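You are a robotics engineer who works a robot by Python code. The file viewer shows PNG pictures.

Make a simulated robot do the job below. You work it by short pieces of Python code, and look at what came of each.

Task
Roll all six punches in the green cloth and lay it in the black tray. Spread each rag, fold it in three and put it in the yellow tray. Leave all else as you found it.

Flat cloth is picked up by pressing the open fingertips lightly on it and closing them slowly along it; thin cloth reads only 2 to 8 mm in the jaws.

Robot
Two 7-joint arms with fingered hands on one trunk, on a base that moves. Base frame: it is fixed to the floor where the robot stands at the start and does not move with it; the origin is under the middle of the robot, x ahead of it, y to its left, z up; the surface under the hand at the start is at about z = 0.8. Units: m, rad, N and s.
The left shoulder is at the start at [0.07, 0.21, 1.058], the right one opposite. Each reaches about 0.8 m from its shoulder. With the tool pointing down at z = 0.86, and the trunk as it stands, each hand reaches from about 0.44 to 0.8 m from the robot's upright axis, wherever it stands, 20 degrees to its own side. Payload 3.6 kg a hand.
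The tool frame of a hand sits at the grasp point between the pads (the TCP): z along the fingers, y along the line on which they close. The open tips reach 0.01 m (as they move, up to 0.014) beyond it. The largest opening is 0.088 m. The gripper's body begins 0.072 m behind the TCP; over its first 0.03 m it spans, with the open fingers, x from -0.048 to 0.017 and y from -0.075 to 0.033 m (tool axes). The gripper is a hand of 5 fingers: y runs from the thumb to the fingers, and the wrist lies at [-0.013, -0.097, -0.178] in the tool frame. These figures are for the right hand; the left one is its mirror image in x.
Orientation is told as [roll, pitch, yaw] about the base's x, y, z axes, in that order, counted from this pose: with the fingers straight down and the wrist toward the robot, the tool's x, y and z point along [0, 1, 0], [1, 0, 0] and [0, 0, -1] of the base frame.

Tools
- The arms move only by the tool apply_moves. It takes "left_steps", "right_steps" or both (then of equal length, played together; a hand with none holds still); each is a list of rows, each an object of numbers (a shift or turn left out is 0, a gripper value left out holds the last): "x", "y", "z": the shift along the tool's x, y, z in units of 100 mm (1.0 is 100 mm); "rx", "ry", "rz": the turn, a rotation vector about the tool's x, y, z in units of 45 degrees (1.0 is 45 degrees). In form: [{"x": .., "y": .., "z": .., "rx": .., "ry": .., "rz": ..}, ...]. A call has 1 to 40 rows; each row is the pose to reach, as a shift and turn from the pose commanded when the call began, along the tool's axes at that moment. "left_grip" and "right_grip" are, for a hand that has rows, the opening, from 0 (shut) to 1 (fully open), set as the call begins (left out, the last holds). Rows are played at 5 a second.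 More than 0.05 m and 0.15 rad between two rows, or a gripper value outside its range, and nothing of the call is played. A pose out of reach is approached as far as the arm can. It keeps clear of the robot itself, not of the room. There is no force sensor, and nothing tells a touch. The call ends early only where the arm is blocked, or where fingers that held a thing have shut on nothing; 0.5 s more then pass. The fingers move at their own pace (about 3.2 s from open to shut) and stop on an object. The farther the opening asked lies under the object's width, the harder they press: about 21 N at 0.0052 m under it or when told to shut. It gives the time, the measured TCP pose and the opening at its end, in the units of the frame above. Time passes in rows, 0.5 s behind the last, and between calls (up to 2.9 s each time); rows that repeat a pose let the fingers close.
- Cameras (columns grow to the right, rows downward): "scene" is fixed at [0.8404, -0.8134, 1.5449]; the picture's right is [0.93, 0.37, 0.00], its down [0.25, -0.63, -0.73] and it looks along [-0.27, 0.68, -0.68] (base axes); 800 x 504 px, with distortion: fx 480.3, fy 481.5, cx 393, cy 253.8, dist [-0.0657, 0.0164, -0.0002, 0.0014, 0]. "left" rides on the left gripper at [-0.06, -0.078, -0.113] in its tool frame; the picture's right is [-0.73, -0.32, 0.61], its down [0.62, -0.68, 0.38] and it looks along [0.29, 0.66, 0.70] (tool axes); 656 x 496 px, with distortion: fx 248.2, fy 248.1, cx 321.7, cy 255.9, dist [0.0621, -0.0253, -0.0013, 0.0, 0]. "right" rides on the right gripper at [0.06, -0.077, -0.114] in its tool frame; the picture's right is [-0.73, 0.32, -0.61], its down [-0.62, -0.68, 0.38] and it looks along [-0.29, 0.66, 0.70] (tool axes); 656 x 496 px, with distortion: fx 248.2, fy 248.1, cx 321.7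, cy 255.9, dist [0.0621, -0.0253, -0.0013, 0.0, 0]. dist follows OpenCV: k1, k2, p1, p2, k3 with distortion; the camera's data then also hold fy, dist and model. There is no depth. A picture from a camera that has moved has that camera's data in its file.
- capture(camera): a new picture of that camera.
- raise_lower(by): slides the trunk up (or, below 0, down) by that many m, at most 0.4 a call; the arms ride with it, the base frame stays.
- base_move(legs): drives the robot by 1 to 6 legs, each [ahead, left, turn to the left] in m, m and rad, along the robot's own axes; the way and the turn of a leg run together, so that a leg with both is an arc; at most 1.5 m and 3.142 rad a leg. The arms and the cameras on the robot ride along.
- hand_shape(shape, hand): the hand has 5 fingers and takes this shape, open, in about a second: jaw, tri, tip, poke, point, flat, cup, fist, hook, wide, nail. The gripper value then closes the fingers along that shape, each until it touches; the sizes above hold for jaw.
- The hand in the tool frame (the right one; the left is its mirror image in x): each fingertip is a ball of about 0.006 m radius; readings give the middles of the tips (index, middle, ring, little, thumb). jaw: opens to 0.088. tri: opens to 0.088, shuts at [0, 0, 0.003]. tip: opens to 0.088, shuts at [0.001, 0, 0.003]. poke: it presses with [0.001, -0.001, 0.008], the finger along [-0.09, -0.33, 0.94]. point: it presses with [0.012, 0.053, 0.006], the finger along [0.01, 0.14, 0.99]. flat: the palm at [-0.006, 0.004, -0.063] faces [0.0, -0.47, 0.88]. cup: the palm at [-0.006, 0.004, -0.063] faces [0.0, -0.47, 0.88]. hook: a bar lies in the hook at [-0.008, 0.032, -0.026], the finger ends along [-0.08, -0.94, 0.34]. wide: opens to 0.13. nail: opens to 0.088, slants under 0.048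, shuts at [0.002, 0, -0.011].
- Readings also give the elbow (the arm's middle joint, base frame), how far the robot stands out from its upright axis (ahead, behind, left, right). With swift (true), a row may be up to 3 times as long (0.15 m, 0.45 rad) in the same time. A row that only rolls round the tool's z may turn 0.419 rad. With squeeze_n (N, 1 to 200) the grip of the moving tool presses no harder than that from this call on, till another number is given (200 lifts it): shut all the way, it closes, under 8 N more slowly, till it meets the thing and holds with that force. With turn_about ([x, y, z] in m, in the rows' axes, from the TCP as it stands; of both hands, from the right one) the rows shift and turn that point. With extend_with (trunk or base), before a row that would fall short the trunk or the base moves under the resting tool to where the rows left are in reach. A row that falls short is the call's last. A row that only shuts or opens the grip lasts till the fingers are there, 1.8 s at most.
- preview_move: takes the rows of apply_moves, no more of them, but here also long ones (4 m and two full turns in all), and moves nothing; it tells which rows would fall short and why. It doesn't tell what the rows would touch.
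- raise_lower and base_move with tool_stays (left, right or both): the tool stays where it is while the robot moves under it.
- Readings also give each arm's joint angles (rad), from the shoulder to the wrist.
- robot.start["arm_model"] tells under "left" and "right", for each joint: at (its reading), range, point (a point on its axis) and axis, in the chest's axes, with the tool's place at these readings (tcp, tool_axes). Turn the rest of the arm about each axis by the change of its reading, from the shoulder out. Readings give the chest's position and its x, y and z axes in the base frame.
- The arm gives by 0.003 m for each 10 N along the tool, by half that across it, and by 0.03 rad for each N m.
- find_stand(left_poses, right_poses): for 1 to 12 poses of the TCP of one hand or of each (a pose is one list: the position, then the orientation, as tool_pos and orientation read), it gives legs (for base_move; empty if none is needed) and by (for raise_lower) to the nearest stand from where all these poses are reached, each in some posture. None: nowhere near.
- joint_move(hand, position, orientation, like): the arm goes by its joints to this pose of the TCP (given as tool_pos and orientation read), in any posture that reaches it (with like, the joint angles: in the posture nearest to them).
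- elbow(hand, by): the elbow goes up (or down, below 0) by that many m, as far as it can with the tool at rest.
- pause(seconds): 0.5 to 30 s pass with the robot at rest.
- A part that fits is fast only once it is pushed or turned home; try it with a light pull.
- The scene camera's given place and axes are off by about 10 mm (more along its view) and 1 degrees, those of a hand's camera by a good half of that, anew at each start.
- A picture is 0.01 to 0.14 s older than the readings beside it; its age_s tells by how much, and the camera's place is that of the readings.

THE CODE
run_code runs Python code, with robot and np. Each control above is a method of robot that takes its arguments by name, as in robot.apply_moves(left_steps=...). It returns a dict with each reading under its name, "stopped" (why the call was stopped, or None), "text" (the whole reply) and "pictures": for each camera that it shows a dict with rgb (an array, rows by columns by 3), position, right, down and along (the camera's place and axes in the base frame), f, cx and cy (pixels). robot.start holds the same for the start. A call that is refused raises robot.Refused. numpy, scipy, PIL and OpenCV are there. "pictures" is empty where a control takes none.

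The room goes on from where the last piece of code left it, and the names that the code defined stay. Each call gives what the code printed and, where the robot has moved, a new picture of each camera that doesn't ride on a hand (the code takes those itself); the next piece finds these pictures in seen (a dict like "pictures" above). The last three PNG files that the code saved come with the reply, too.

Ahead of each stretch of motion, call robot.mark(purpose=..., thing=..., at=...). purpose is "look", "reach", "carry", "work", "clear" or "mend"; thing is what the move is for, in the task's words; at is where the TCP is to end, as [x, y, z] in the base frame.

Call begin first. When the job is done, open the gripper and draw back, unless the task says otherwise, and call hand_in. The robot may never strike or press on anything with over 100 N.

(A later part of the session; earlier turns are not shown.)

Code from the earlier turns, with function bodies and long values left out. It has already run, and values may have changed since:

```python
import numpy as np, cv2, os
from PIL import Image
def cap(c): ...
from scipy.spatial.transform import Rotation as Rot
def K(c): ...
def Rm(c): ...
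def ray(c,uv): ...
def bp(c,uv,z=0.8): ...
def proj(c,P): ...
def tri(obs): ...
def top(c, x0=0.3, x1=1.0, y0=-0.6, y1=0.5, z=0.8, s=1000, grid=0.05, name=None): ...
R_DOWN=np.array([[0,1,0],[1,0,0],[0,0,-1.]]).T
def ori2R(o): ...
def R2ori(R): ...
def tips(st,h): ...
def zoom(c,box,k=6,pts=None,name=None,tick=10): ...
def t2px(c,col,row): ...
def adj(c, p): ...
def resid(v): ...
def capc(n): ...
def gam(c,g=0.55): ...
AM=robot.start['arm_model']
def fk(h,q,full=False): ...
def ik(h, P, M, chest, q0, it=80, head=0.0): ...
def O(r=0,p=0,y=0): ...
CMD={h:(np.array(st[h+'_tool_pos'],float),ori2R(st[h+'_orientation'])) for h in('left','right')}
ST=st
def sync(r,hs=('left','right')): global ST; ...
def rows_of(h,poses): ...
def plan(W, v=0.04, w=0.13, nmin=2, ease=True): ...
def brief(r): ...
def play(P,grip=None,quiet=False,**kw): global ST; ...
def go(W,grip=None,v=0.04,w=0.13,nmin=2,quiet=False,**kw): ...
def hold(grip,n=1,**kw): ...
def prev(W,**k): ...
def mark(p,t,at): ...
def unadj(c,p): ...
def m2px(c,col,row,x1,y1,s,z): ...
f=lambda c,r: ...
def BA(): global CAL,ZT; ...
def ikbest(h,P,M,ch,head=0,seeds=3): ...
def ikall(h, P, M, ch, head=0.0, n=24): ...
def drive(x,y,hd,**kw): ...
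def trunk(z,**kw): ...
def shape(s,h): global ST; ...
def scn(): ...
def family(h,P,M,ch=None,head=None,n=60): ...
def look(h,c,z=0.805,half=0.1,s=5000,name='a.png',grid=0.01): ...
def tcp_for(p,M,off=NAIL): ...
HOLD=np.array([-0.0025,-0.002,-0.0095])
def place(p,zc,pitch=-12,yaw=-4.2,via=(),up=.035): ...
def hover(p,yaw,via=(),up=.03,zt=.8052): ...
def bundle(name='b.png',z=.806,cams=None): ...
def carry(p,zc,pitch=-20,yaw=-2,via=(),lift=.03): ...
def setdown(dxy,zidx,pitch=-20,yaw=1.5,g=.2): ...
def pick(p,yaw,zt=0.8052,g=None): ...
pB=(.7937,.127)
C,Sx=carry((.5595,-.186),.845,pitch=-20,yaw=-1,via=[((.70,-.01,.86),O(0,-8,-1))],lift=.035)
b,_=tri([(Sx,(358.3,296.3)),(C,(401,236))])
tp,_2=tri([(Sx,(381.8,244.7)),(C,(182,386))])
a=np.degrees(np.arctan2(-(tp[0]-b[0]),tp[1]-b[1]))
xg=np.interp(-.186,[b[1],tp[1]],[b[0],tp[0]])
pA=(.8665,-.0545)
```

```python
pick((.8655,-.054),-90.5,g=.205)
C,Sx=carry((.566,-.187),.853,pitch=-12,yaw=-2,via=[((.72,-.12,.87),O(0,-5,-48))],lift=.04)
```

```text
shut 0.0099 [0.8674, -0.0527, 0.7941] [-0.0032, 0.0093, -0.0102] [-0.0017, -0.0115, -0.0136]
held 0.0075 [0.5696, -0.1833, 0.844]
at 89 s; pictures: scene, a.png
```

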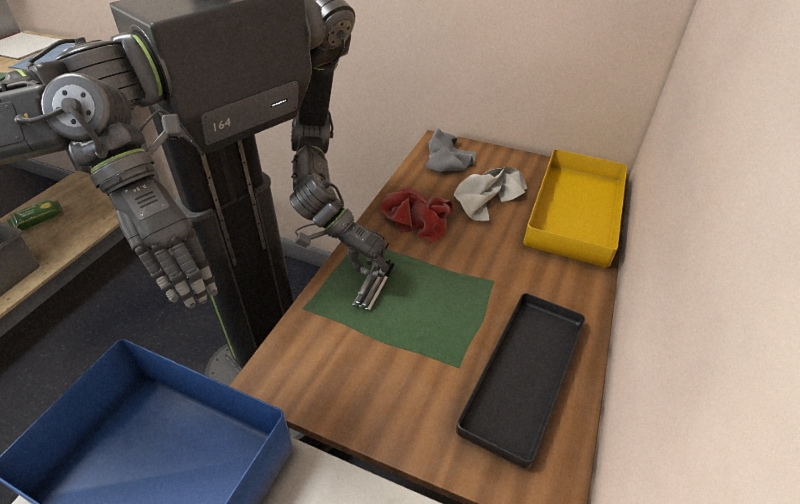

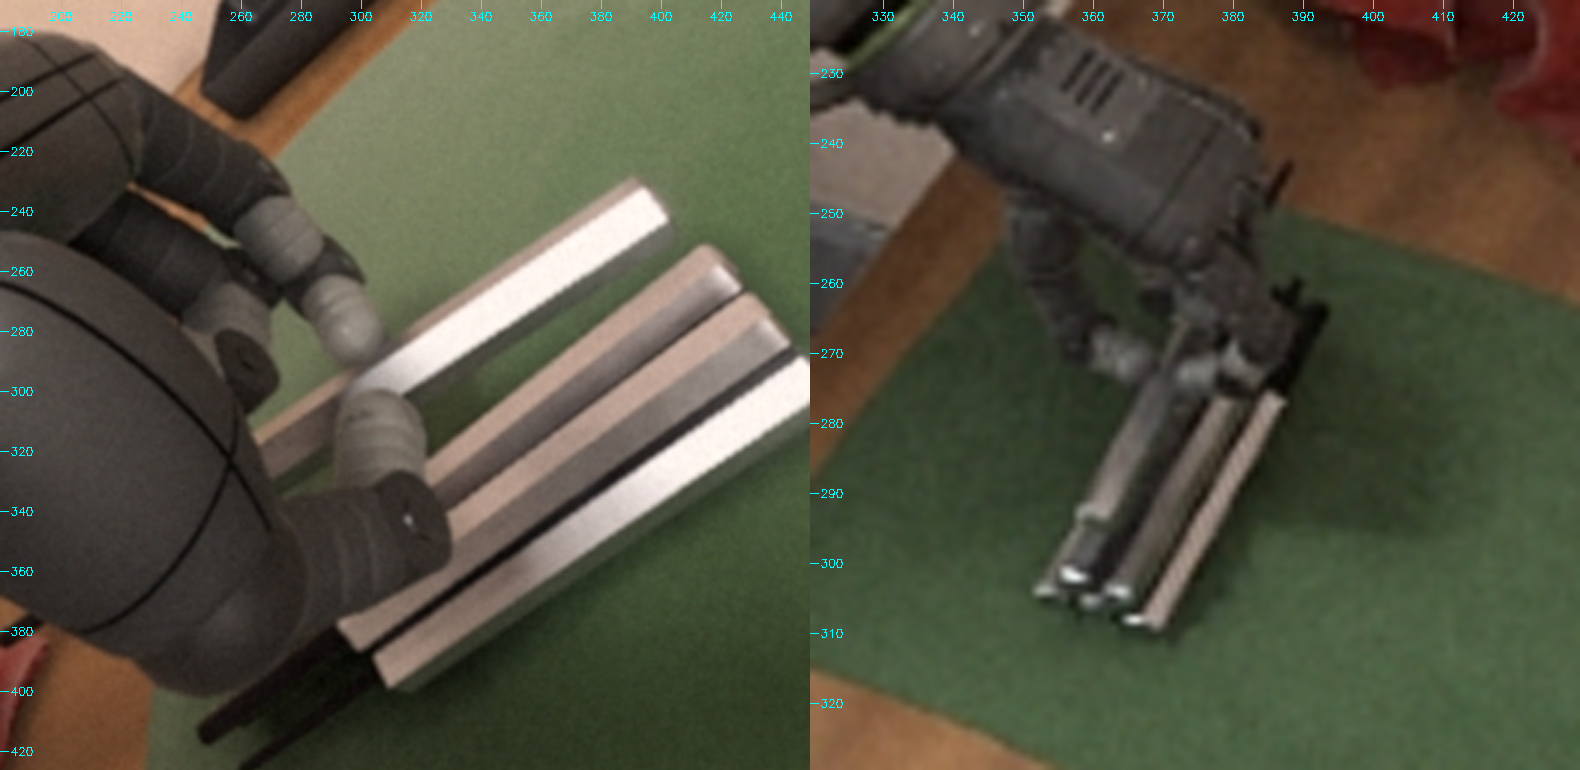

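```python
b,_=tri([(Sx,(359.8,293.6)),(C,(398,240))]);print(b,_)
p4=tri([(Sx,(363.5,304.3)),(C,(420,262))]);p5=tri([(Sx,(357.5,302)),(C,(436,279))]);print(p4,p5)
c,Mc=CMD['left'];g=c+Mc@(HOLD+[0,0,.002]);a=np.degrees(np.arctan2(-(g[0]-b[0]),g[1]-b[1]));print(g,a)
xm=(p4[0][0]+p5[0][0])/2+.0004;print(xm)
assert abs(a)<6 and abs(xm-g[0])<.004
setdown((xm-g[0],0),.8295,pitch=-12,yaw=-2-a-.4,g=.19)
c,Mc=CMD['left'];go({'left':[(c+[0,0,.04],Mc,.025),((.60,-.06,.92),O(0,-12,-20))]})
bundle(cams=(capc('left'),scn()),z=.812); zoom(scn(),(320,220,430,330),7,name='a.png');
```

```text
[ 0.5654 -0.2374  0.843 ] [array([ 0.1, -0.1]), array([ 0.8, -0. ])]
(array([ 0.5722, -0.238 ,  0.8138]), [array([0., 0.]), array([-0.1, -0. ])]) (array([ 0.5582, -0.2375,  0.814 ]), [array([-0.2,  0.2]), array([-1.6, -0.1])])
[ 0.5664 -0.187   0.851 ] -1.1934231878288704
0.565615796468943
before release 0.007 [ 0.5738 -0.1857  0.8302  0.5546 -0.1865  0.826 ]
OFF left 0.04222854484824216 0.1035134199191887
t: 93.9
left_tool_pos: [0.5903, -0.0996, 0.909]
left_orientation: [0.002, -0.211, -0.246]
left_width: 0.0171
left_shape: nail
left_fingertips: [[-0.0022, 0.0143, -0.0101], [0.0072, -0.0028, -0.0389], [0.0213, -0.0068, -0.0462], [0.0306, -0.0068, -0.0529], [-0.0019, -0.0155, -0.0116]]
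left_joint angles: [-0.588, 0.311, -0.382, 2.51, -0.515, -1.183, 0.719]
left_elbow: [0.293, 0.177, 1.009]
left hand out of reach, approached as far as the arm can: row 6 (row 6: joint 4 at its end (1 is at the shoulder); short by 0.017 m and 0.035 rad)
right_tool_pos: [0.4748, -0.5279, 1.1473]
right_orientation: [0.002, 0.002, -0.438]
right_width: 0.0876
right_shape: jaw
right_fingertips: [[0.0056, 0.0488, 0.0022], [-0.0081, 0.0506, 0.0028], [-0.0234, 0.0503, 0.0], [-0.0362, 0.0484, -0.0164], [0.0005, -0.0498, 0.0007]]
right_joint angles: [1.976, 1.482, -1.737, 2.512, 1.225, -1.354, 1.072]
right_elbow: [0.127, -0.637, 1.288]
left joints allow a turn about the tool's z of: [0.0, -0.524]
trunk travel left (down, up): [-0.806, 0.134]
robot x, y, heading: [0.2336, -0.1206, -0.435]
stands out: [0.46, 0.27, 0.36, 0.58]
chest position: [0.2334, -0.1217, 1.27]
chest axes: [[0.906, -0.4233, -0.0009], [0.4233, 0.906, 0.0013], [0.0003, -0.0016, 1.0]]
Traceback (most recent call last):
  File "code34", line 8, in <module>
    c,Mc=CMD['left'];go({'left':[(c+[0,0,.04],Mc,.025),((.60,-.06,.92),O(0,-12,-20))]})
                     ~~^^^^^^^^^^^^^^^^^^^^^^^^^^^^^^^^^^^^^^^^^^^^^^^^^^^^^^^^^^^^^^^^
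  File "code8", line 64, in go
    def go(W,grip=None,v=0.04,w=0.13,nmin=2,quiet=False,**kw): return play(plan(W,v,w,nmin),grip,quiet,**kw)
                                                                      ~~~~^^^^^^^^^^^^^^^^^^^^^^^^^^^^^^^^^^
  File "code8", line 61, in play
    print(r['text']);sync(r,hs);raise RuntimeError('move fell short or was stopped')
                                ^^^^^^^^^^^^^^^^^^^^^^^^^^^^^^^^^^^^^^^^^^^^^^^^^^^^
RuntimeError: move fell short or was stopped
at 94 s; pictures: scene
```

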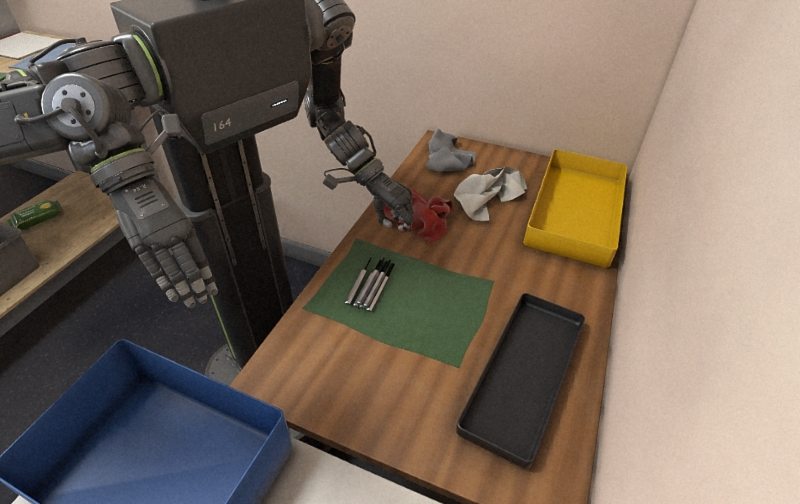

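```python
bundle(cams=(capc('left'),scn()),z=.807); a=zoom(scn(),(320,220,430,330),7);b=zoom(capc('left'),(330,150,656,430),3,tick=20);Image.fromarray(np.hstack([a,b[:770]])).save('a.png')
```

```text
at 94 s; pictures: b.png, a.png
```

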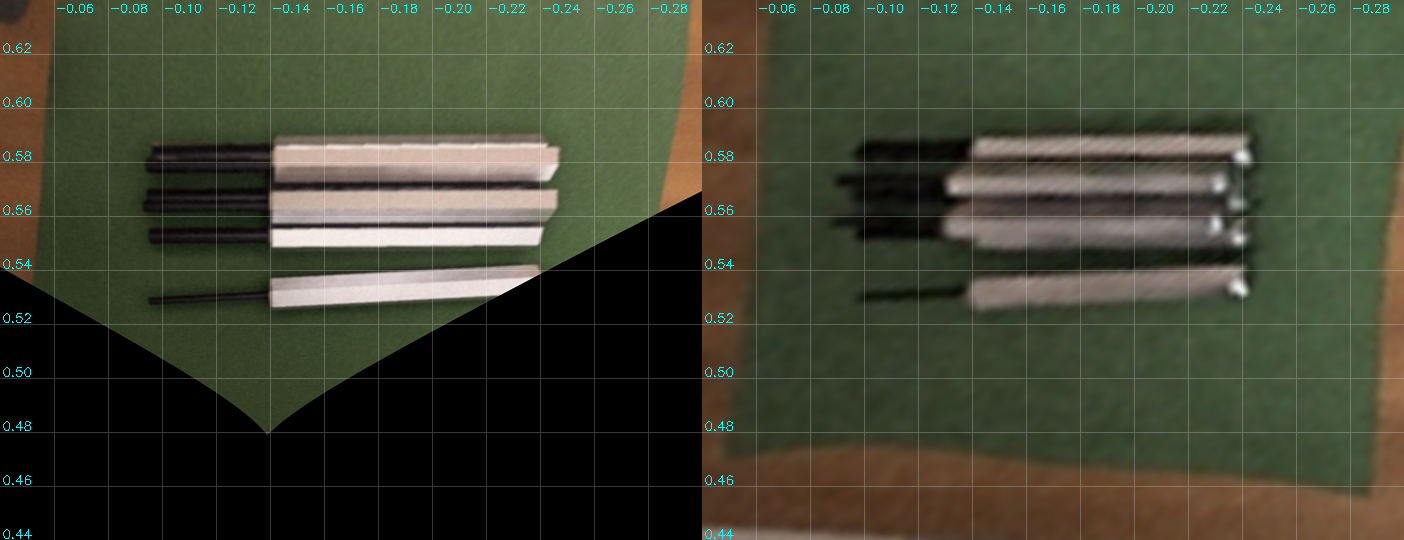

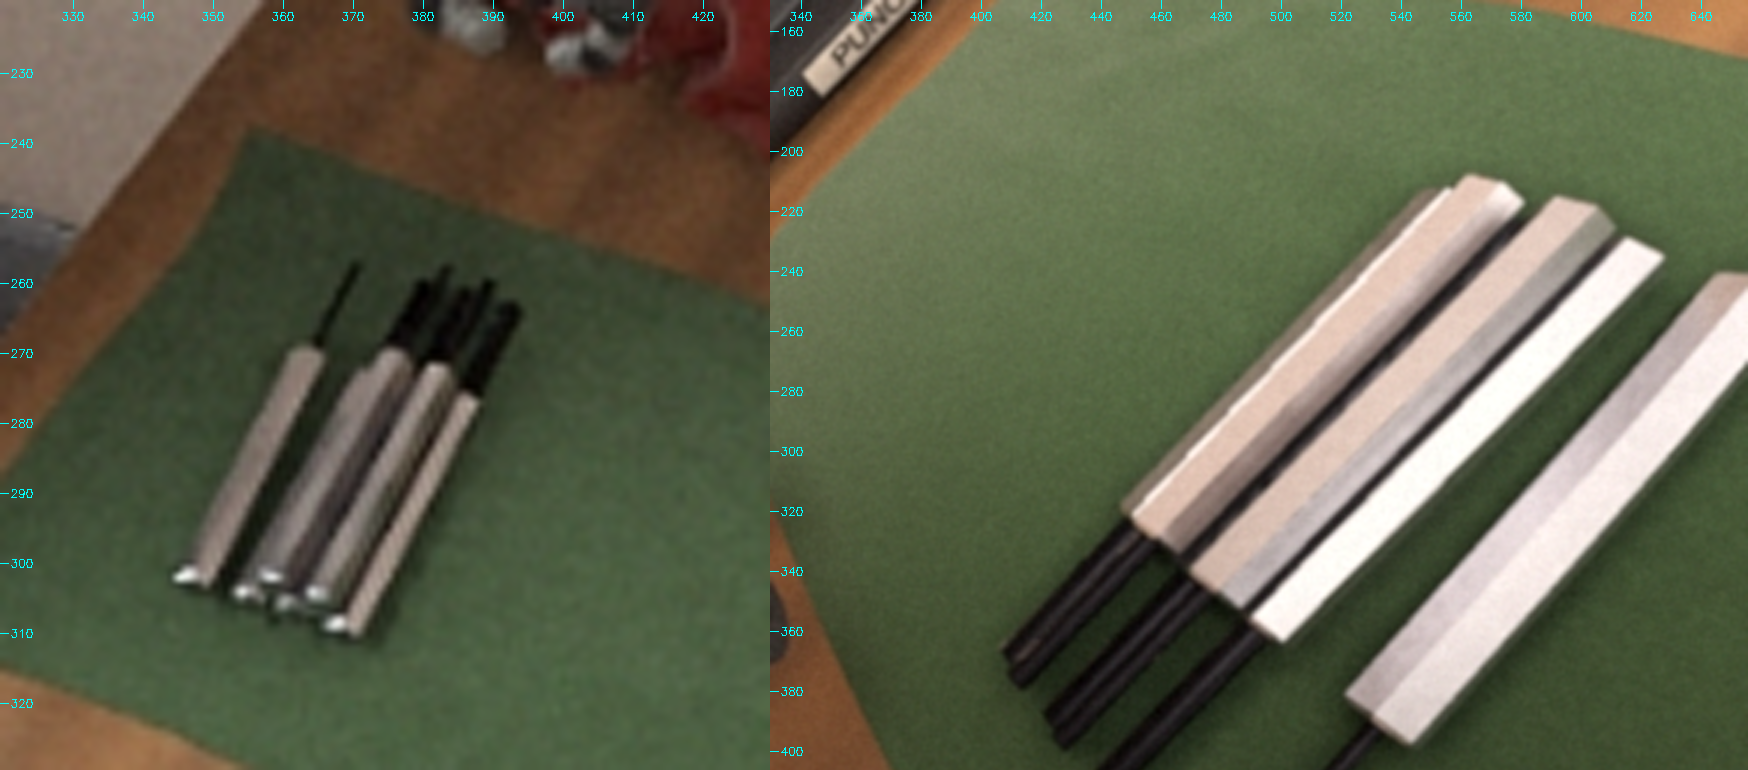

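```python
def OL(h,pitch=0,yaw=0,lean=0):
    # lean: wrist outward; pitch about the (yawed) cross axis
    s=1 if h=='right' else -1
    return Rot.from_euler('z',yaw,degrees=True).as_matrix()@Rot.from_euler('y',pitch,degrees=True).as_matrix()@Rot.from_euler('x',s*lean,degrees=True).as_matrix()@R_DOWN
def track(h,poses,ch,head,q):
    out=[];rg=np.array(AM[h]['range'])
    for P,M in poses:
        q,e=ik(h,P,M,np.array(ch),q,head=np.radians(head));out.append(int(e*1000))
    return out,q
for ch in [(.15,-.15,1.27),(.2,-.15,1.27),(.2,-.15,1.33),(.25,-.15,1.30),(.25,-.15,1.35)]:
    print(ch)
    for h,y in(('left',-.08),('right',-.245)):
        ps=[((.485,y,.81),OL(h,0,-3,8)),((.52,y,.845),OL(h,20,-3,8)),((.575,y,.84),OL(h,45,-3,8)),((.62,y,.84),OL(h,45,-3,8))]
        print('  ',h,[round(float(ikall(h,P,M,np.array(ch),np.radians(-3),n=8)[0]),2) for P,M in ps],track(h,ps,ch,-3,np.array(ST[h+'_joint angles']))[0])
    h='right';ps=[((x,-.19,.82),OL(h,p,-3,0)) for x in(.57,.67,.77) for p in(-30,55)]
    print('   roll',[round(float(ikall(h,P,M,np.array(ch),np.radians(-3),n=8)[0]),2) for P,M in ps])
```

```text
(0.15, -0.15, 1.27)
   left [0.32, 0.21, 0.43, 0.12] [0, 0, 0, 0]
   right [0.37, 0.17, 0.39, 0.14] [0, 0, 0, 0]
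   roll [0.44, 0.16, 0.44, -1.0, 0.47, -1.0]
(0.2, -0.15, 1.27)
   left [0.18, 0.3, 0.41, 0.35] [0, 0, 0, 0]
   right [0.32, 0.06, 0.47, 0.39] [0, 0, 0, 0]
   roll [0.57, 0.05, 0.44, 0.19, 0.42, -1.0]
(0.2, -0.15, 1.33)
   left [0.35, 0.24, 0.18, 0.38] [0, 0, 0, 0]
   right [0.52, 0.15, 0.33, 0.5] [0, 0, 0, 0]
   roll [0.35, 0.38, 0.55, -1.0, 0.5, -1.0]
(0.25, -0.15, 1.3)
   left [0.32, 0.03, 0.37, 0.35] [0, 0, 0, 0]
   right [0.37, 0.09, 0.48, 0.5] [0, 0, 0, 0]
   roll [0.48, 0.31, 0.54, 0.31, 0.51, -1.0]
(0.25, -0.15, 1.35)
   left [0.43, 0.23, 0.07, 0.33] [0, 0, 0, 0]
   right [0.57, 0.31, 0.41, 0.39] [0, 0, 0, 0]
   roll [0.45, 0.4, 0.57, 0.25, 0.52, -1.0]
at 94 s; pictures: none, as the robot has not moved
```

```python
mark('reach','green cloth',(.49,-.08,.83))
trunk(1.32);drive(.25,-.15,-3);shape('jaw','left')
yl,yr=-.078,-.246
def both(f): return {'left':f('left'),'right':f('right')}
XE={'left':.4725,'right':.459};YY={'left':yl,'right':yr}
W=both(lambda h:[((XE[h]+.04,YY[h]+(.02 if h=='left' else -.05),.92),OL(h,0,-3,8)),((XE[h]+.018,YY[h],.84),OL(h,0,-3,8))])
prev(W)
W2=both(lambda h:W[h]+[((XE[h]+.018,YY[h],.81),OL(h,0,-3,8)),((.515,YY[h],.84),OL(h,20,-3,8)),((.575,YY[h],.84),OL(h,45,-3,8)),((.62,YY[h],.84),OL(h,45,-3,8))])
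prev(W2);
```

```text
t=96.5 stopped=None
 l [0.5733 0.0026 0.9587] ori[  0.1 -12.1   7.8] w=0.0171 el[0.19 0.15 1.06] q[-0.59  0.31 -0.38  2.51 -0.52 -1.18  0.72]
 r [ 0.6248 -0.4381  1.1973] ori[ 0.   0.1 -3.3] w=0.0876 el[ 0.34 -0.67  1.34] q[ 1.95  1.48 -1.71  2.52  1.22 -1.36  1.07] 
 chest [0.2508, -0.1502, 1.3204] base [0.2483, -0.1493, -0.06]
12 left hand would fall short: row 2, 3, 4, 5, 6 (row 2: joint 4 at its end (1 is at the shoulder); short by 0.009 m and 0.07 rad; another posture of the arm reaches the last pose; with extend_with the robot looks for a place from which the rows are in reach)
right hand would fall short: row 1, 2, 3, 4, 5, 6, 7, 8, 9, 10, 11, 12 (row 1: joint 4 at its end (1 is at the shoulder); short by 0.02 m and 0.017 rad; another posture of the arm reaches the last pose; with extend_with the robot looks for a place from which the rows are in reach)
left fingertips at the last pose, as now bent (base frame): [[0.539, -0.086, 0.839], [0.538, -0.073, 0.836], [0.535, -0.058, 0.836], [0.534, -0.042, 0.848], [0.441, -0.077, 0.839]]
right fingertips at the last pose, as now bent (base frame): [[0.526, -0.243, 0.838], [0.527, -0.257, 0.835], [0.526, -0.271, 0.836], [0.523, -0.286, 0.85], [0.427, -0.243, 0.839]]
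23 left hand would fall short: row 2, 3, 4, 5, 6, 7 (row 2: joint 4 at its end (1 is at the shoulder); short by 0.008 m and 0.052 rad; another posture of the arm reaches the last pose; with extend_with the robot looks for a place from which the rows are in reach)
right hand would fall short: row 1, 2, 3, 4, 5, 6, 7, 8, 9, 10, 11, 12, 13, 14, 15, 16, 17, 18, 19 (row 1: joint 4 at its end (1 is at the shoulder); short by 0.017 m and 0.017 rad; another posture of the arm reaches the last pose; with extend_with the robot looks for a place from which the rows are in reach)
left fingertips at the last pose, as now bent (base frame): [[0.653, -0.086, 0.805], [0.651, -0.072, 0.803], [0.65, -0.058, 0.805], [0.658, -0.043, 0.816], [0.584, -0.077, 0.875]]
right fingertips at the last pose, as now bent (base frame): [[0.654, -0.243, 0.804], [0.652, -0.256, 0.801], [0.652, -0.271, 0.802], [0.66, -0.286, 0.813], [0.584, -0.244, 0.874]]
at 98 s; pictures: scene
```

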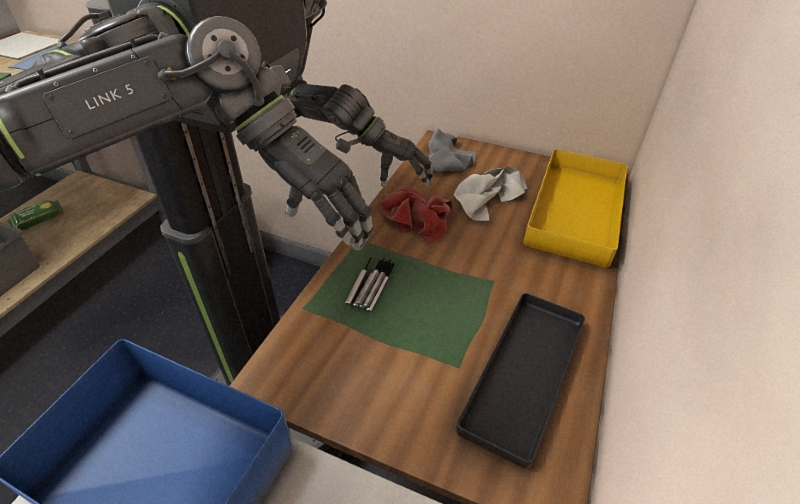

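```python
def pv(W,**k):
    P=plan(W,**k);N=len(next(iter(P.values())));idx=np.unique(np.linspace(0,N-1,min(N,40)).astype(int))
    r=robot.preview_move(**{h+'_steps':rows_of(h,[P[h][i] for i in idx]) for h in P})
    print(N,[l for l in r['text'].split('\n') if 'fingertips' not in l]);return 'every row is in reach' in r['text']
def fold_tail(h,p0=0): return [((XE[h]+.018,YY[h],.81),OL(h,p0,-3,8)),((.515,YY[h],.84),OL(h,20,-3,8)),((.575,YY[h],.84),OL(h,45,-3,8)),((.62,YY[h],.84),OL(h,45,-3,8))]
WL=[((.575,-.02,.92),OL('left',-10,3,3)),((.54,-.06,.87),OL('left',-4,-3,8)),((XE['left']+.018,yl,.84),OL('left',0,-3,8))]
for WR in ([((.66,-.39,1.04),OL('right',-5,-3,3)),((.57,-.29,.89),OL('right',-4,-3,8)),((XE['right']+.018,yr,.84),OL('right',0,-3,8))],
           [((.68,-.40,1.06),OL('right',-20,-3,3)),((.59,-.30,.89),OL('right',-20,-3,8)),((XE['right']+.018,yr,.84),OL('right',0,-3,8))]):
    pv({'left':WL,'right':WR});pv({'left':WL+fold_tail('left'),'right':WR+fold_tail('right')})
print(ST['right_joint angles']);family('right',(.477,yr,.81),OL('right',0,-3,8),n=100)
```

```text
14 ['every row is in reach']
25 ['every row is in reach']
14 ['right hand would fall short: row 1, 2, 3, 4, 5, 6, 7, 8, 9, 10, 11, 12, 13, 14 (row 1: joint 4 at its end (1 is at the shoulder); short by 0.011 m and 0.035 rad; another posture of the arm reaches the last pose; with extend_with the robot looks for a place from which the rows are in reach)']
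25 ['right hand would fall short: row 1, 2, 3, 4, 5 (row 1: joint 4 at its end (1 is at the shoulder); short by 0.009 m and 0.035 rad; another posture of the arm reaches the last pose; with extend_with the robot looks for a place from which the rows are in reach)']
[1.944, 1.484, -1.707, 2.513, 1.223, -1.356, 1.07]
  el [ 0.19 -0.49  1.06] q [-0.45  0.52 -0.8   2.07 -0.53 -0.94  1.17] m 0.44
  el [ 0.38 -0.55  1.09] q [ 0.39  0.73 -1.8   2.07 -0.43 -1.31  1.9 ] m 0.11
at 100 s; pictures: scene
```

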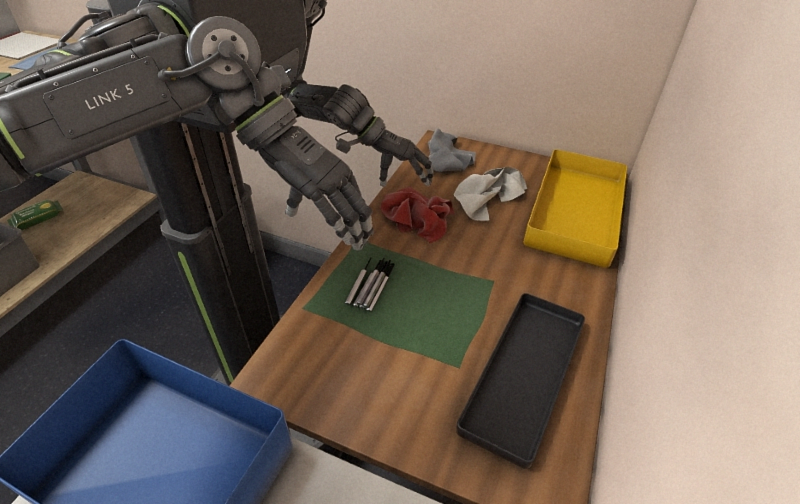

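```python
WR=[((.66,-.39,1.04),OL('right',-5,-3,3)),((.57,-.29,.89),OL('right',-4,-3,8)),((XE['right']+.018,yr,.84),OL('right',0,-3,8))]
mark('reach','green cloth',(XE['right']+.018,yr,.81))
r=go({'left':WL,'right':WR},{'left':.27,'right':.27})
for h in('left','right'): print(r[h+'_fingertips']);print(tips(r,h))
CL,CR,Sx=capc('left'),capc('right'),scn()
Image.fromarray(np.hstack([CL['rgb'],CR['rgb']])).save('a.png')
Image.fromarray(np.hstack([top(c,.42,.62,-.31,-.02,z=.801,s=2400,grid=.02) for c in(CL,CR)])).save('b.png')
```

```text
t=103.9 stopped=None
 l [ 0.4901 -0.0781  0.8401] ori[-7.9 -0.1 -3. ] w=0.0258 el[0.17 0.14 1.07] q[-0.68  0.3  -0.52  2.19 -0.45 -0.88  0.78]
 r [ 0.4772 -0.2458  0.8393] ori[ 8.  -0.3 -3.2] w=0.0229 el[ 0.4  -0.56  1.1 ] q[ 0.47  0.74 -1.86  2.19 -0.41 -1.4   1.91] 
 chest [0.2498, -0.1498, 1.3205] base [0.2482, -0.1493, -0.06]
[[-0.0051, 0.0181, 0.003], [0.0097, 0.018, 0.0024], [0.0229, 0.0185, -0.0002], [0.0356, 0.0203, -0.0096], [-0.0001, -0.0188, 0.0028]]
[[ 0.5079 -0.0845  0.8379]
 [ 0.5086 -0.0698  0.8364]
 [ 0.5098 -0.0564  0.8372]
 [ 0.5123 -0.0426  0.8448]
 [ 0.4713 -0.0776  0.8373]]
[[0.0049, 0.0177, 0.0034], [-0.0092, 0.0179, 0.0025], [-0.0233, 0.0179, 0.0004], [-0.036, 0.0204, -0.0102], [-0.0005, -0.0192, 0.0029]]
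[[ 0.4952 -0.2415  0.8367]
 [ 0.4946 -0.2556  0.8356]
 [ 0.4938 -0.2698  0.8357]
 [ 0.4955 -0.284   0.8445]
 [ 0.458  -0.2448  0.8363]]
at 104 s; pictures: scene, a.png, b.png
```

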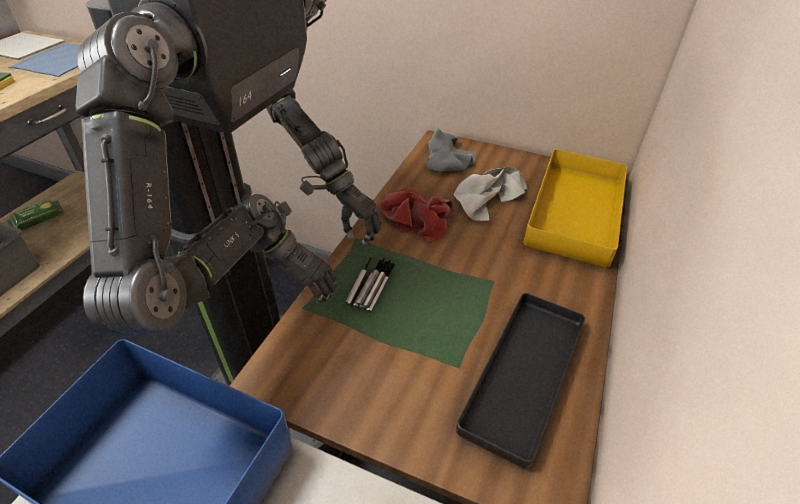

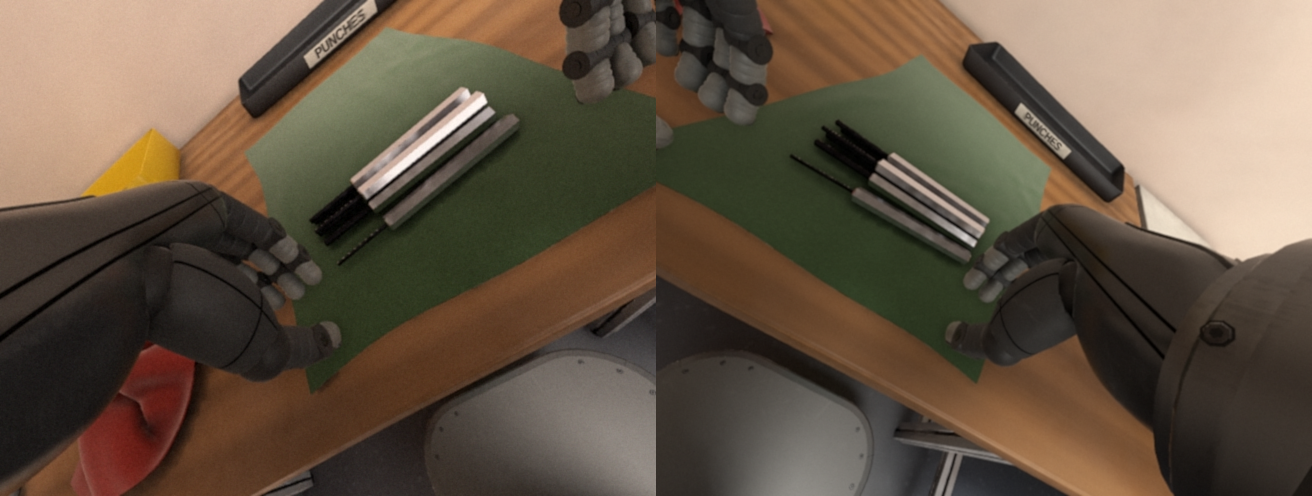

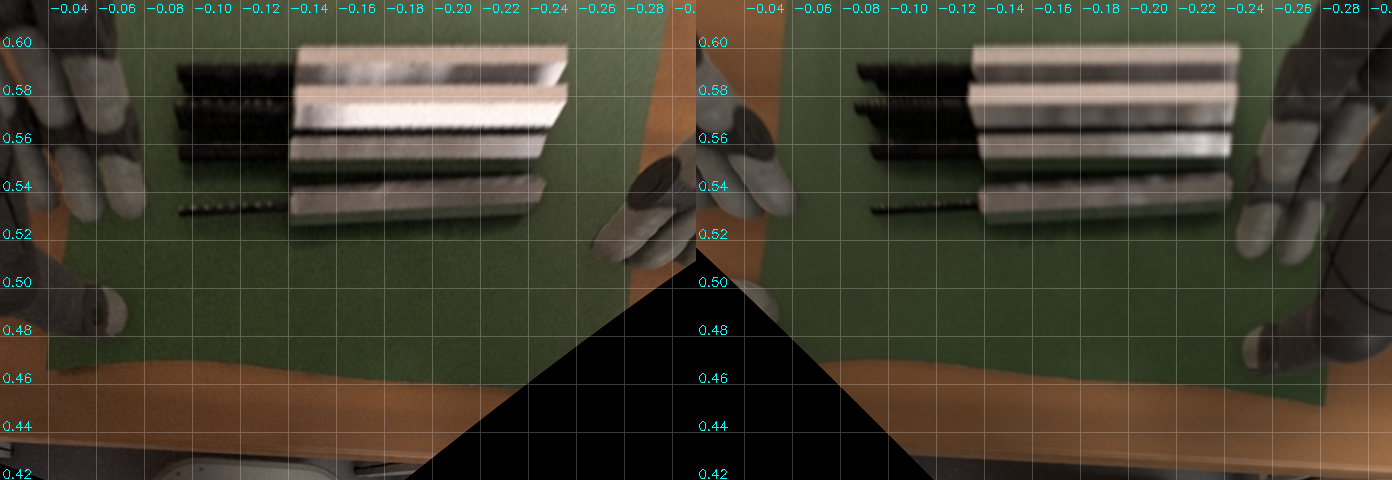

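```python
def view(n1='a.png',box=None,k=5):
    global CL,CR,Sx
    CL,CR,Sx=capc('left'),capc('right'),scn()
    Image.fromarray(np.hstack([gam(CL,.75)['rgb'],gam(CR,.75)['rgb']])).save(n1)
    if box: zoom(gam(Sx,.8),box,k,name='s.png',tick=20)
P0={'left':np.array([.4905,yl,.8075]),'right':np.array([.4785,yr,.8075])}
M0=both(lambda h:OL(h,0,-3,8))
r=go(both(lambda h:[(P0[h],M0[h],.012)]),quiet=True);print(r['left_tool_pos'],r['right_tool_pos'])
mark('work','green cloth',P0['right']+[.011,0,0])
r=play(both(lambda h:[(P0[h]+np.array([1,-.05,0])*d,M0[h]) for d in(.003,.006,.009,.011,.011)]),{'left':0,'right':0},squeeze_n=15)
print(r['left_fingertips'],r['right_fingertips'])
view(box=(280,200,440,340),k=7)
```

```text
[0.4909, -0.0787, 0.81] [0.4792, -0.246, 0.8103]
t=106.9 stopped=None
 l [ 0.5018 -0.0796  0.8108] ori[-8.  -0.4 -3. ] w=0.0000 el[0.18 0.13 1.06] q[-0.62  0.27 -0.51  2.07 -0.44 -0.81  0.8 ]
 r [ 0.4895 -0.2455  0.8109] ori[ 7.9  0.1 -3.1] w=0.0000 el[ 0.38 -0.55  1.09] q[ 0.36  0.73 -1.71  2.07 -0.41 -1.28  1.85] 
 chest [0.2487, -0.1495, 1.3201] base [0.2482, -0.1493, -0.06]
[[-0.006, 0.003, 0.0029], [0.0097, 0.0013, 0.002], [0.0228, -0.0015, -0.0005], [0.0359, -0.0001, -0.0102], [0.0002, -0.0051, 0.0042]] [[0.0055, 0.0015, 0.0034], [-0.0095, -0.0001, 0.0031], [-0.0237, -0.0018, 0.0002], [-0.0353, -0.0005, -0.0099], [-0.0014, -0.0098, 0.0039]]
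at 107 s; pictures: scene, a.png, s.png
```

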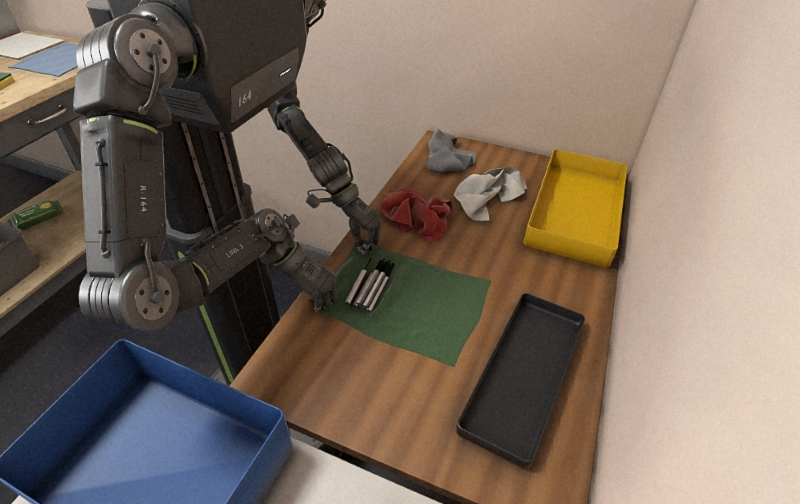

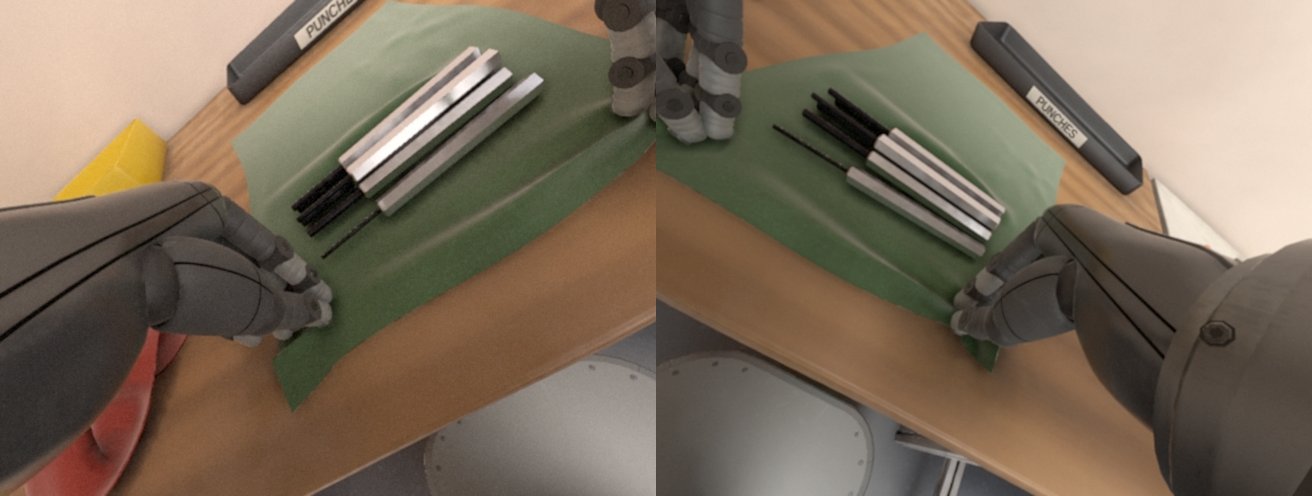

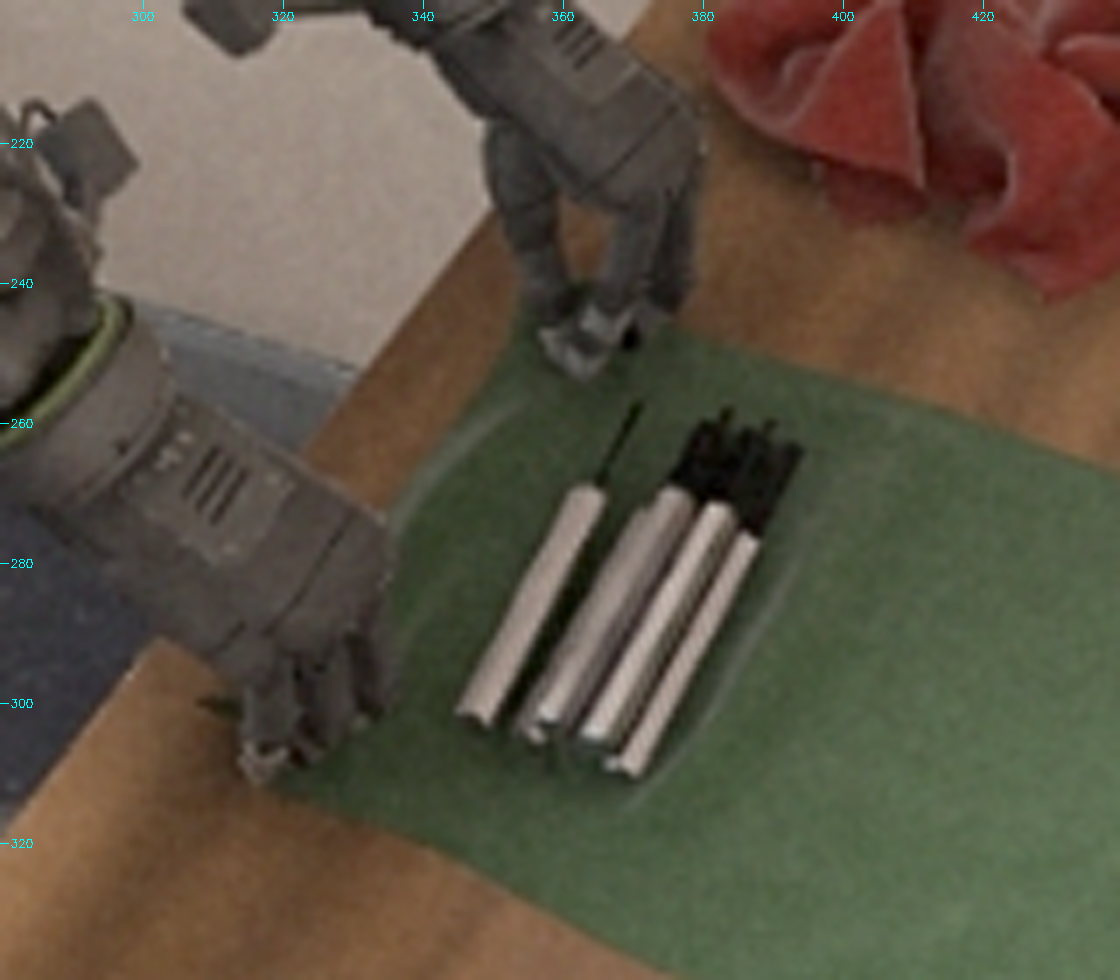

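```python
a=zoom(gam(CL,.55),(220,240,400,420),4,tick=20);b=zoom(gam(CR,.55),(240,220,420,400),4,tick=20)
Image.fromarray(np.hstack([a,b])).save('a.png')
Image.fromarray(np.hstack([top(gam(c,.7),.42,.66,-.31,-.02,z=.801,s=2400,grid=.02) for c in(CL,CR)])).save('b.png')
top(gam(Sx,.8),.42,.86,-.35,0,z=.803,s=2400,grid=.02,name='c.png');
```

```text
at 107 s; pictures: a.png, b.png, c.png
```

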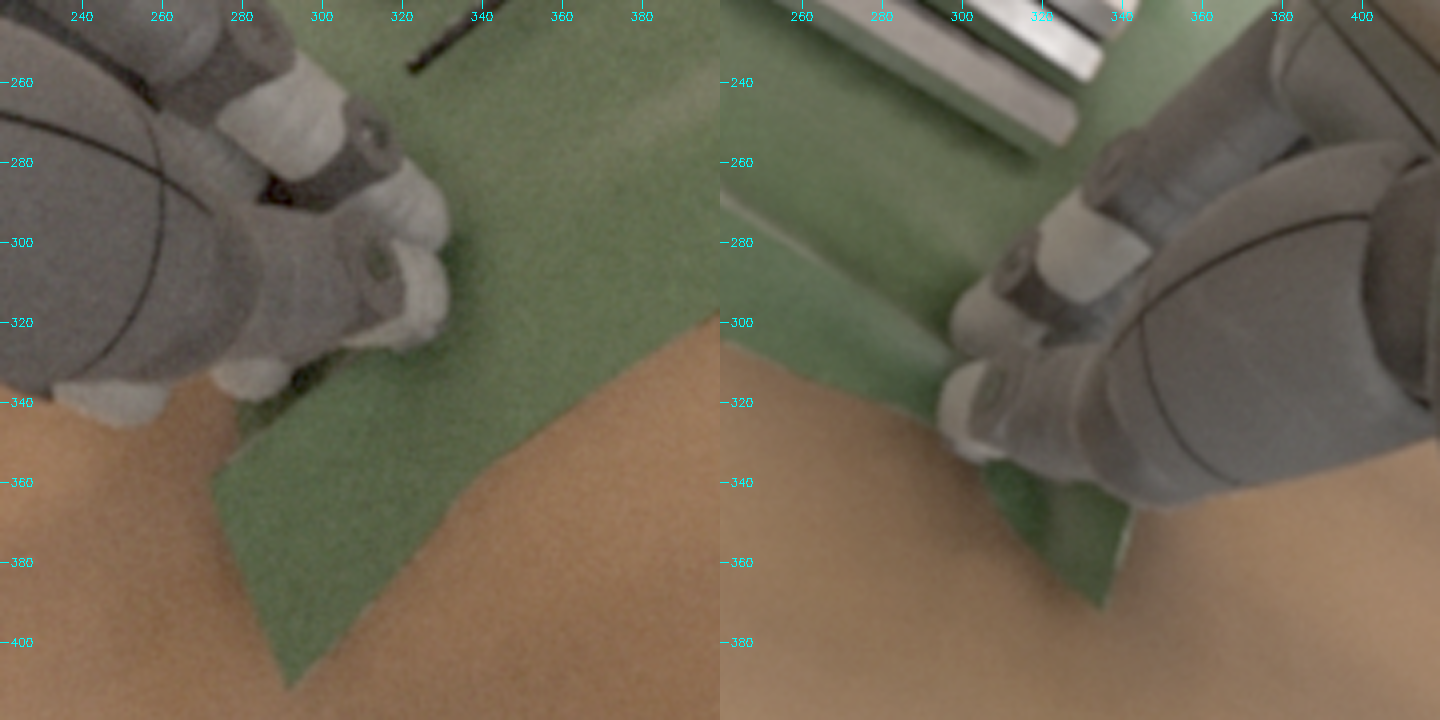

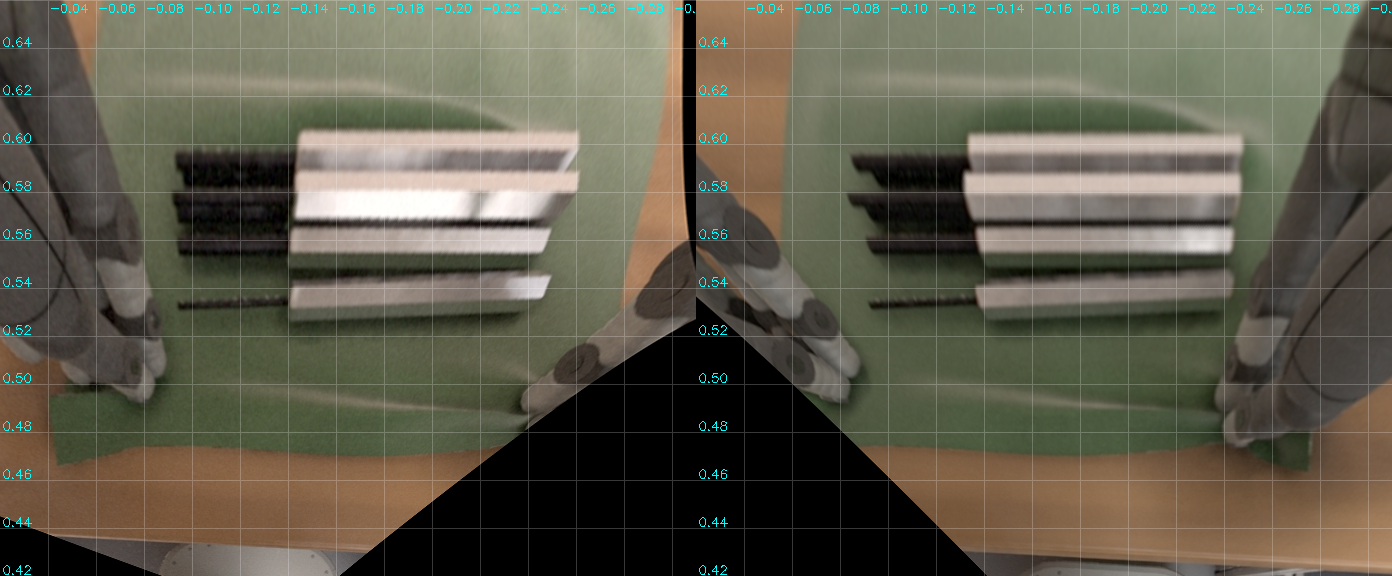

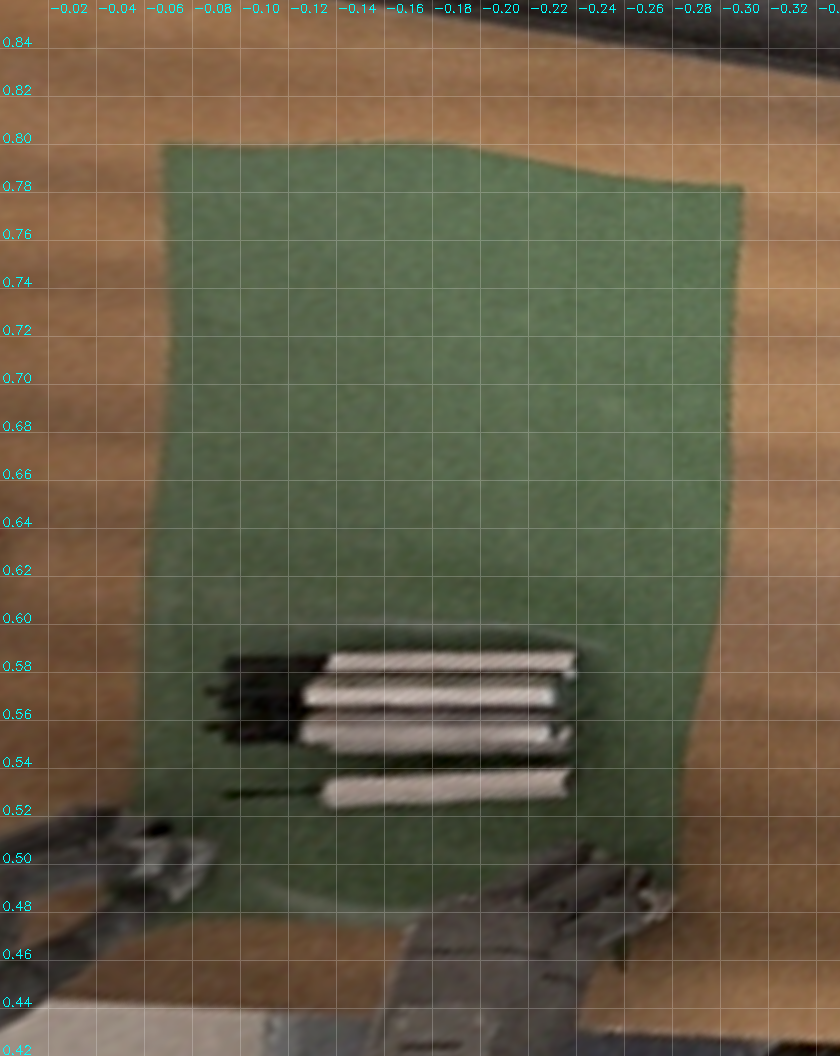

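```python
mark('work','green cloth',(.50,yr,.835))
r=go({'left':[((.507,yl-.001,.830),OL('left',10,-3,8),.008)],'right':[((.496,yr,.830),OL('right',10,-3,8),.008)]})
view(box=(280,200,440,340),k=7)
```

```text
t=108.3 stopped=None
 l [ 0.5068 -0.0799  0.8302] ori[-8.1 10.  -2.9] w=0.0000 el[0.21 0.14 1.05] q[-0.52  0.28 -0.52  2.15 -0.21 -1.11  0.69]
 r [ 0.4966 -0.2461  0.8301] ori[ 7.9 10.1 -3.1] w=0.0000 el[ 0.4  -0.56  1.1 ] q[ 0.44  0.76 -1.65  2.15 -0.1  -1.29  1.73] 
 chest [0.2501, -0.1497, 1.3199] base [0.2482, -0.1493, -0.06]
at 109 s; pictures: scene, a.png, s.png
```

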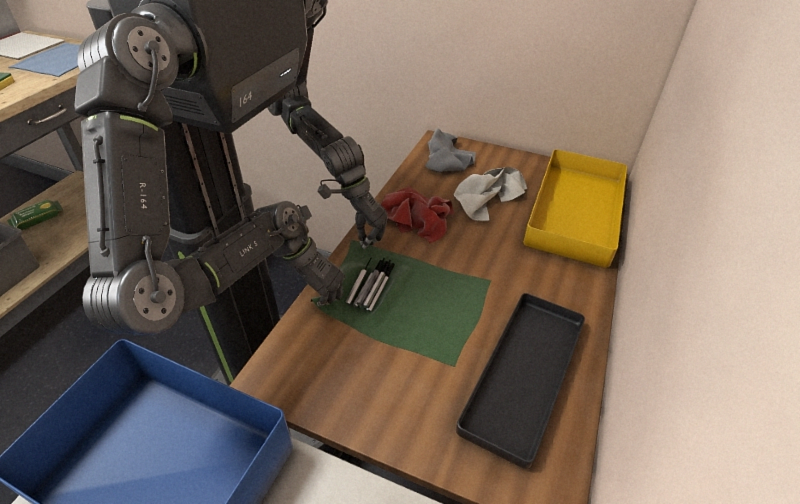

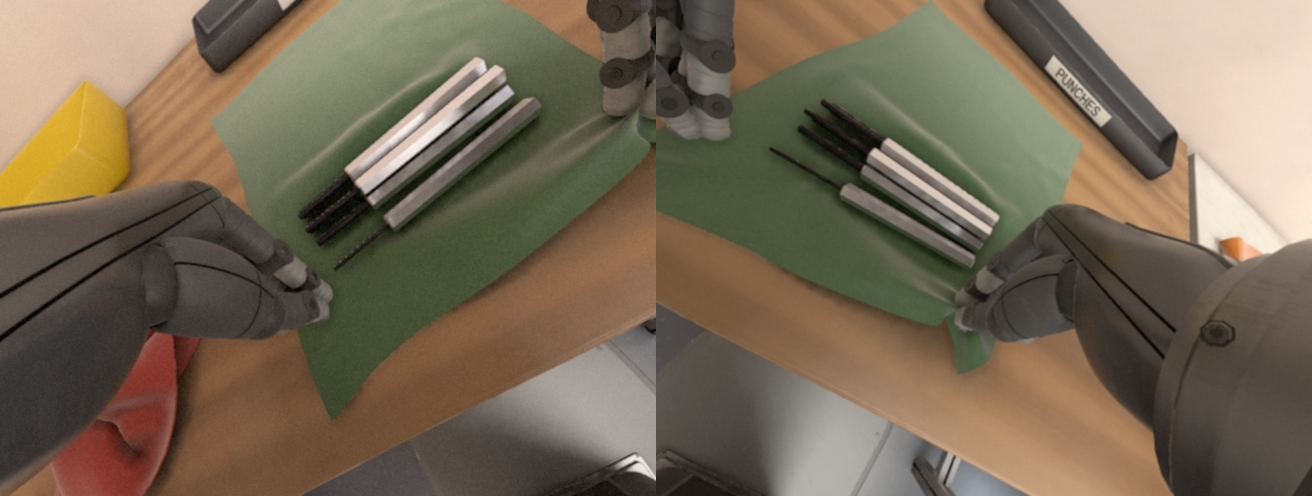

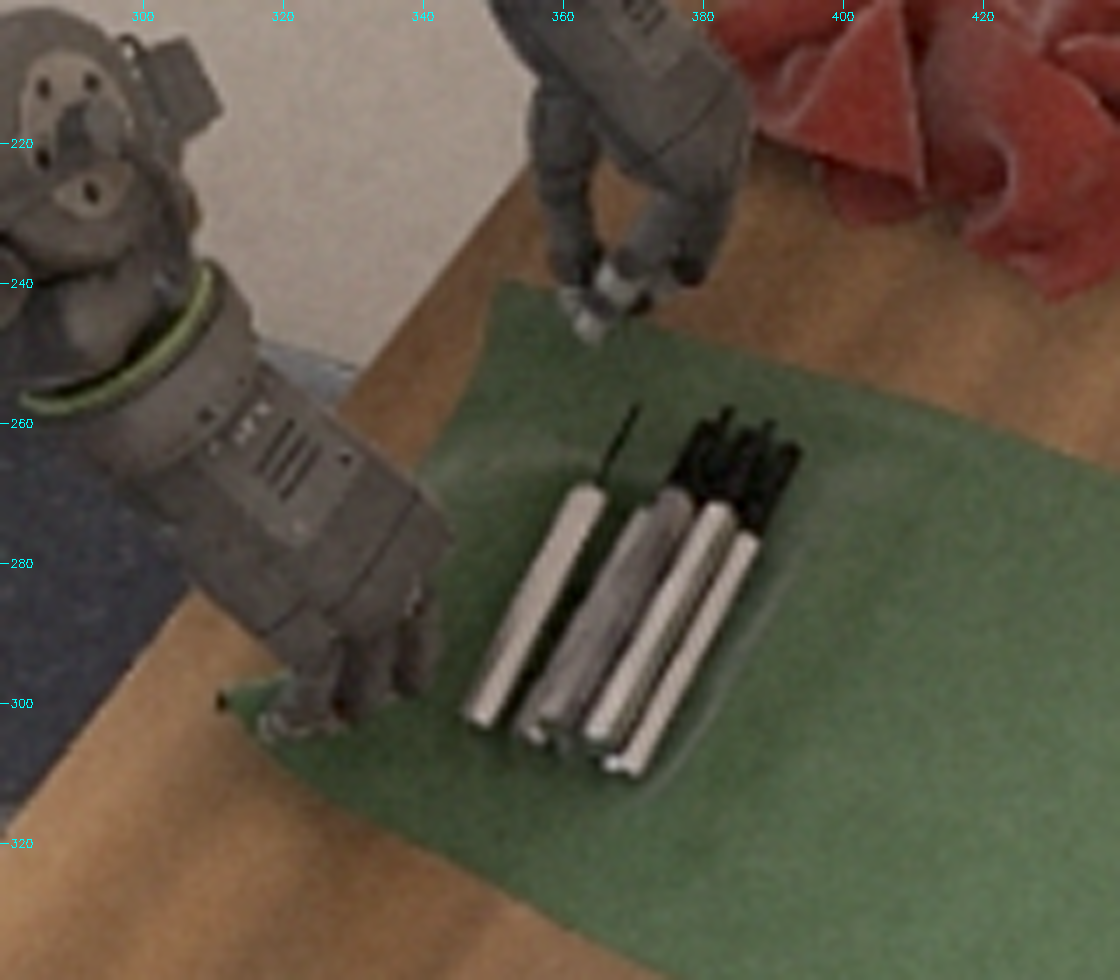

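```python
mark('mend','green cloth',(.48,-.088,.832))
W={'left':[((.482,-.088,.834),OL('left',-15,-3,10),.008)],'right':[((.515,yr,.850),OL('right',18,-3,8),.008)]}
assert pv(W)
r=go(W,{'left':.5})
view(box=(280,200,440,340),k=7)
```

```text
5 ['every row is in reach']
t=110.2 stopped=None
 l [ 0.4817 -0.0889  0.8343] ori[ -9.9 -15.   -2.8] w=0.0435 el[0.13 0.11 1.1 ] q[-0.84  0.18 -0.46  2.06 -0.93 -0.45  1.08]
 r [ 0.5151 -0.2462  0.8499] ori[ 8.2 18.  -3.1] w=0.0000 el[ 0.42 -0.56  1.11] q[ 0.54  0.76 -1.58  2.17  0.21 -1.29  1.62] 
 chest [0.2498, -0.15, 1.3201] base [0.2483, -0.1493, -0.06]
at 110 s; pictures: scene, a.png, s.png
```

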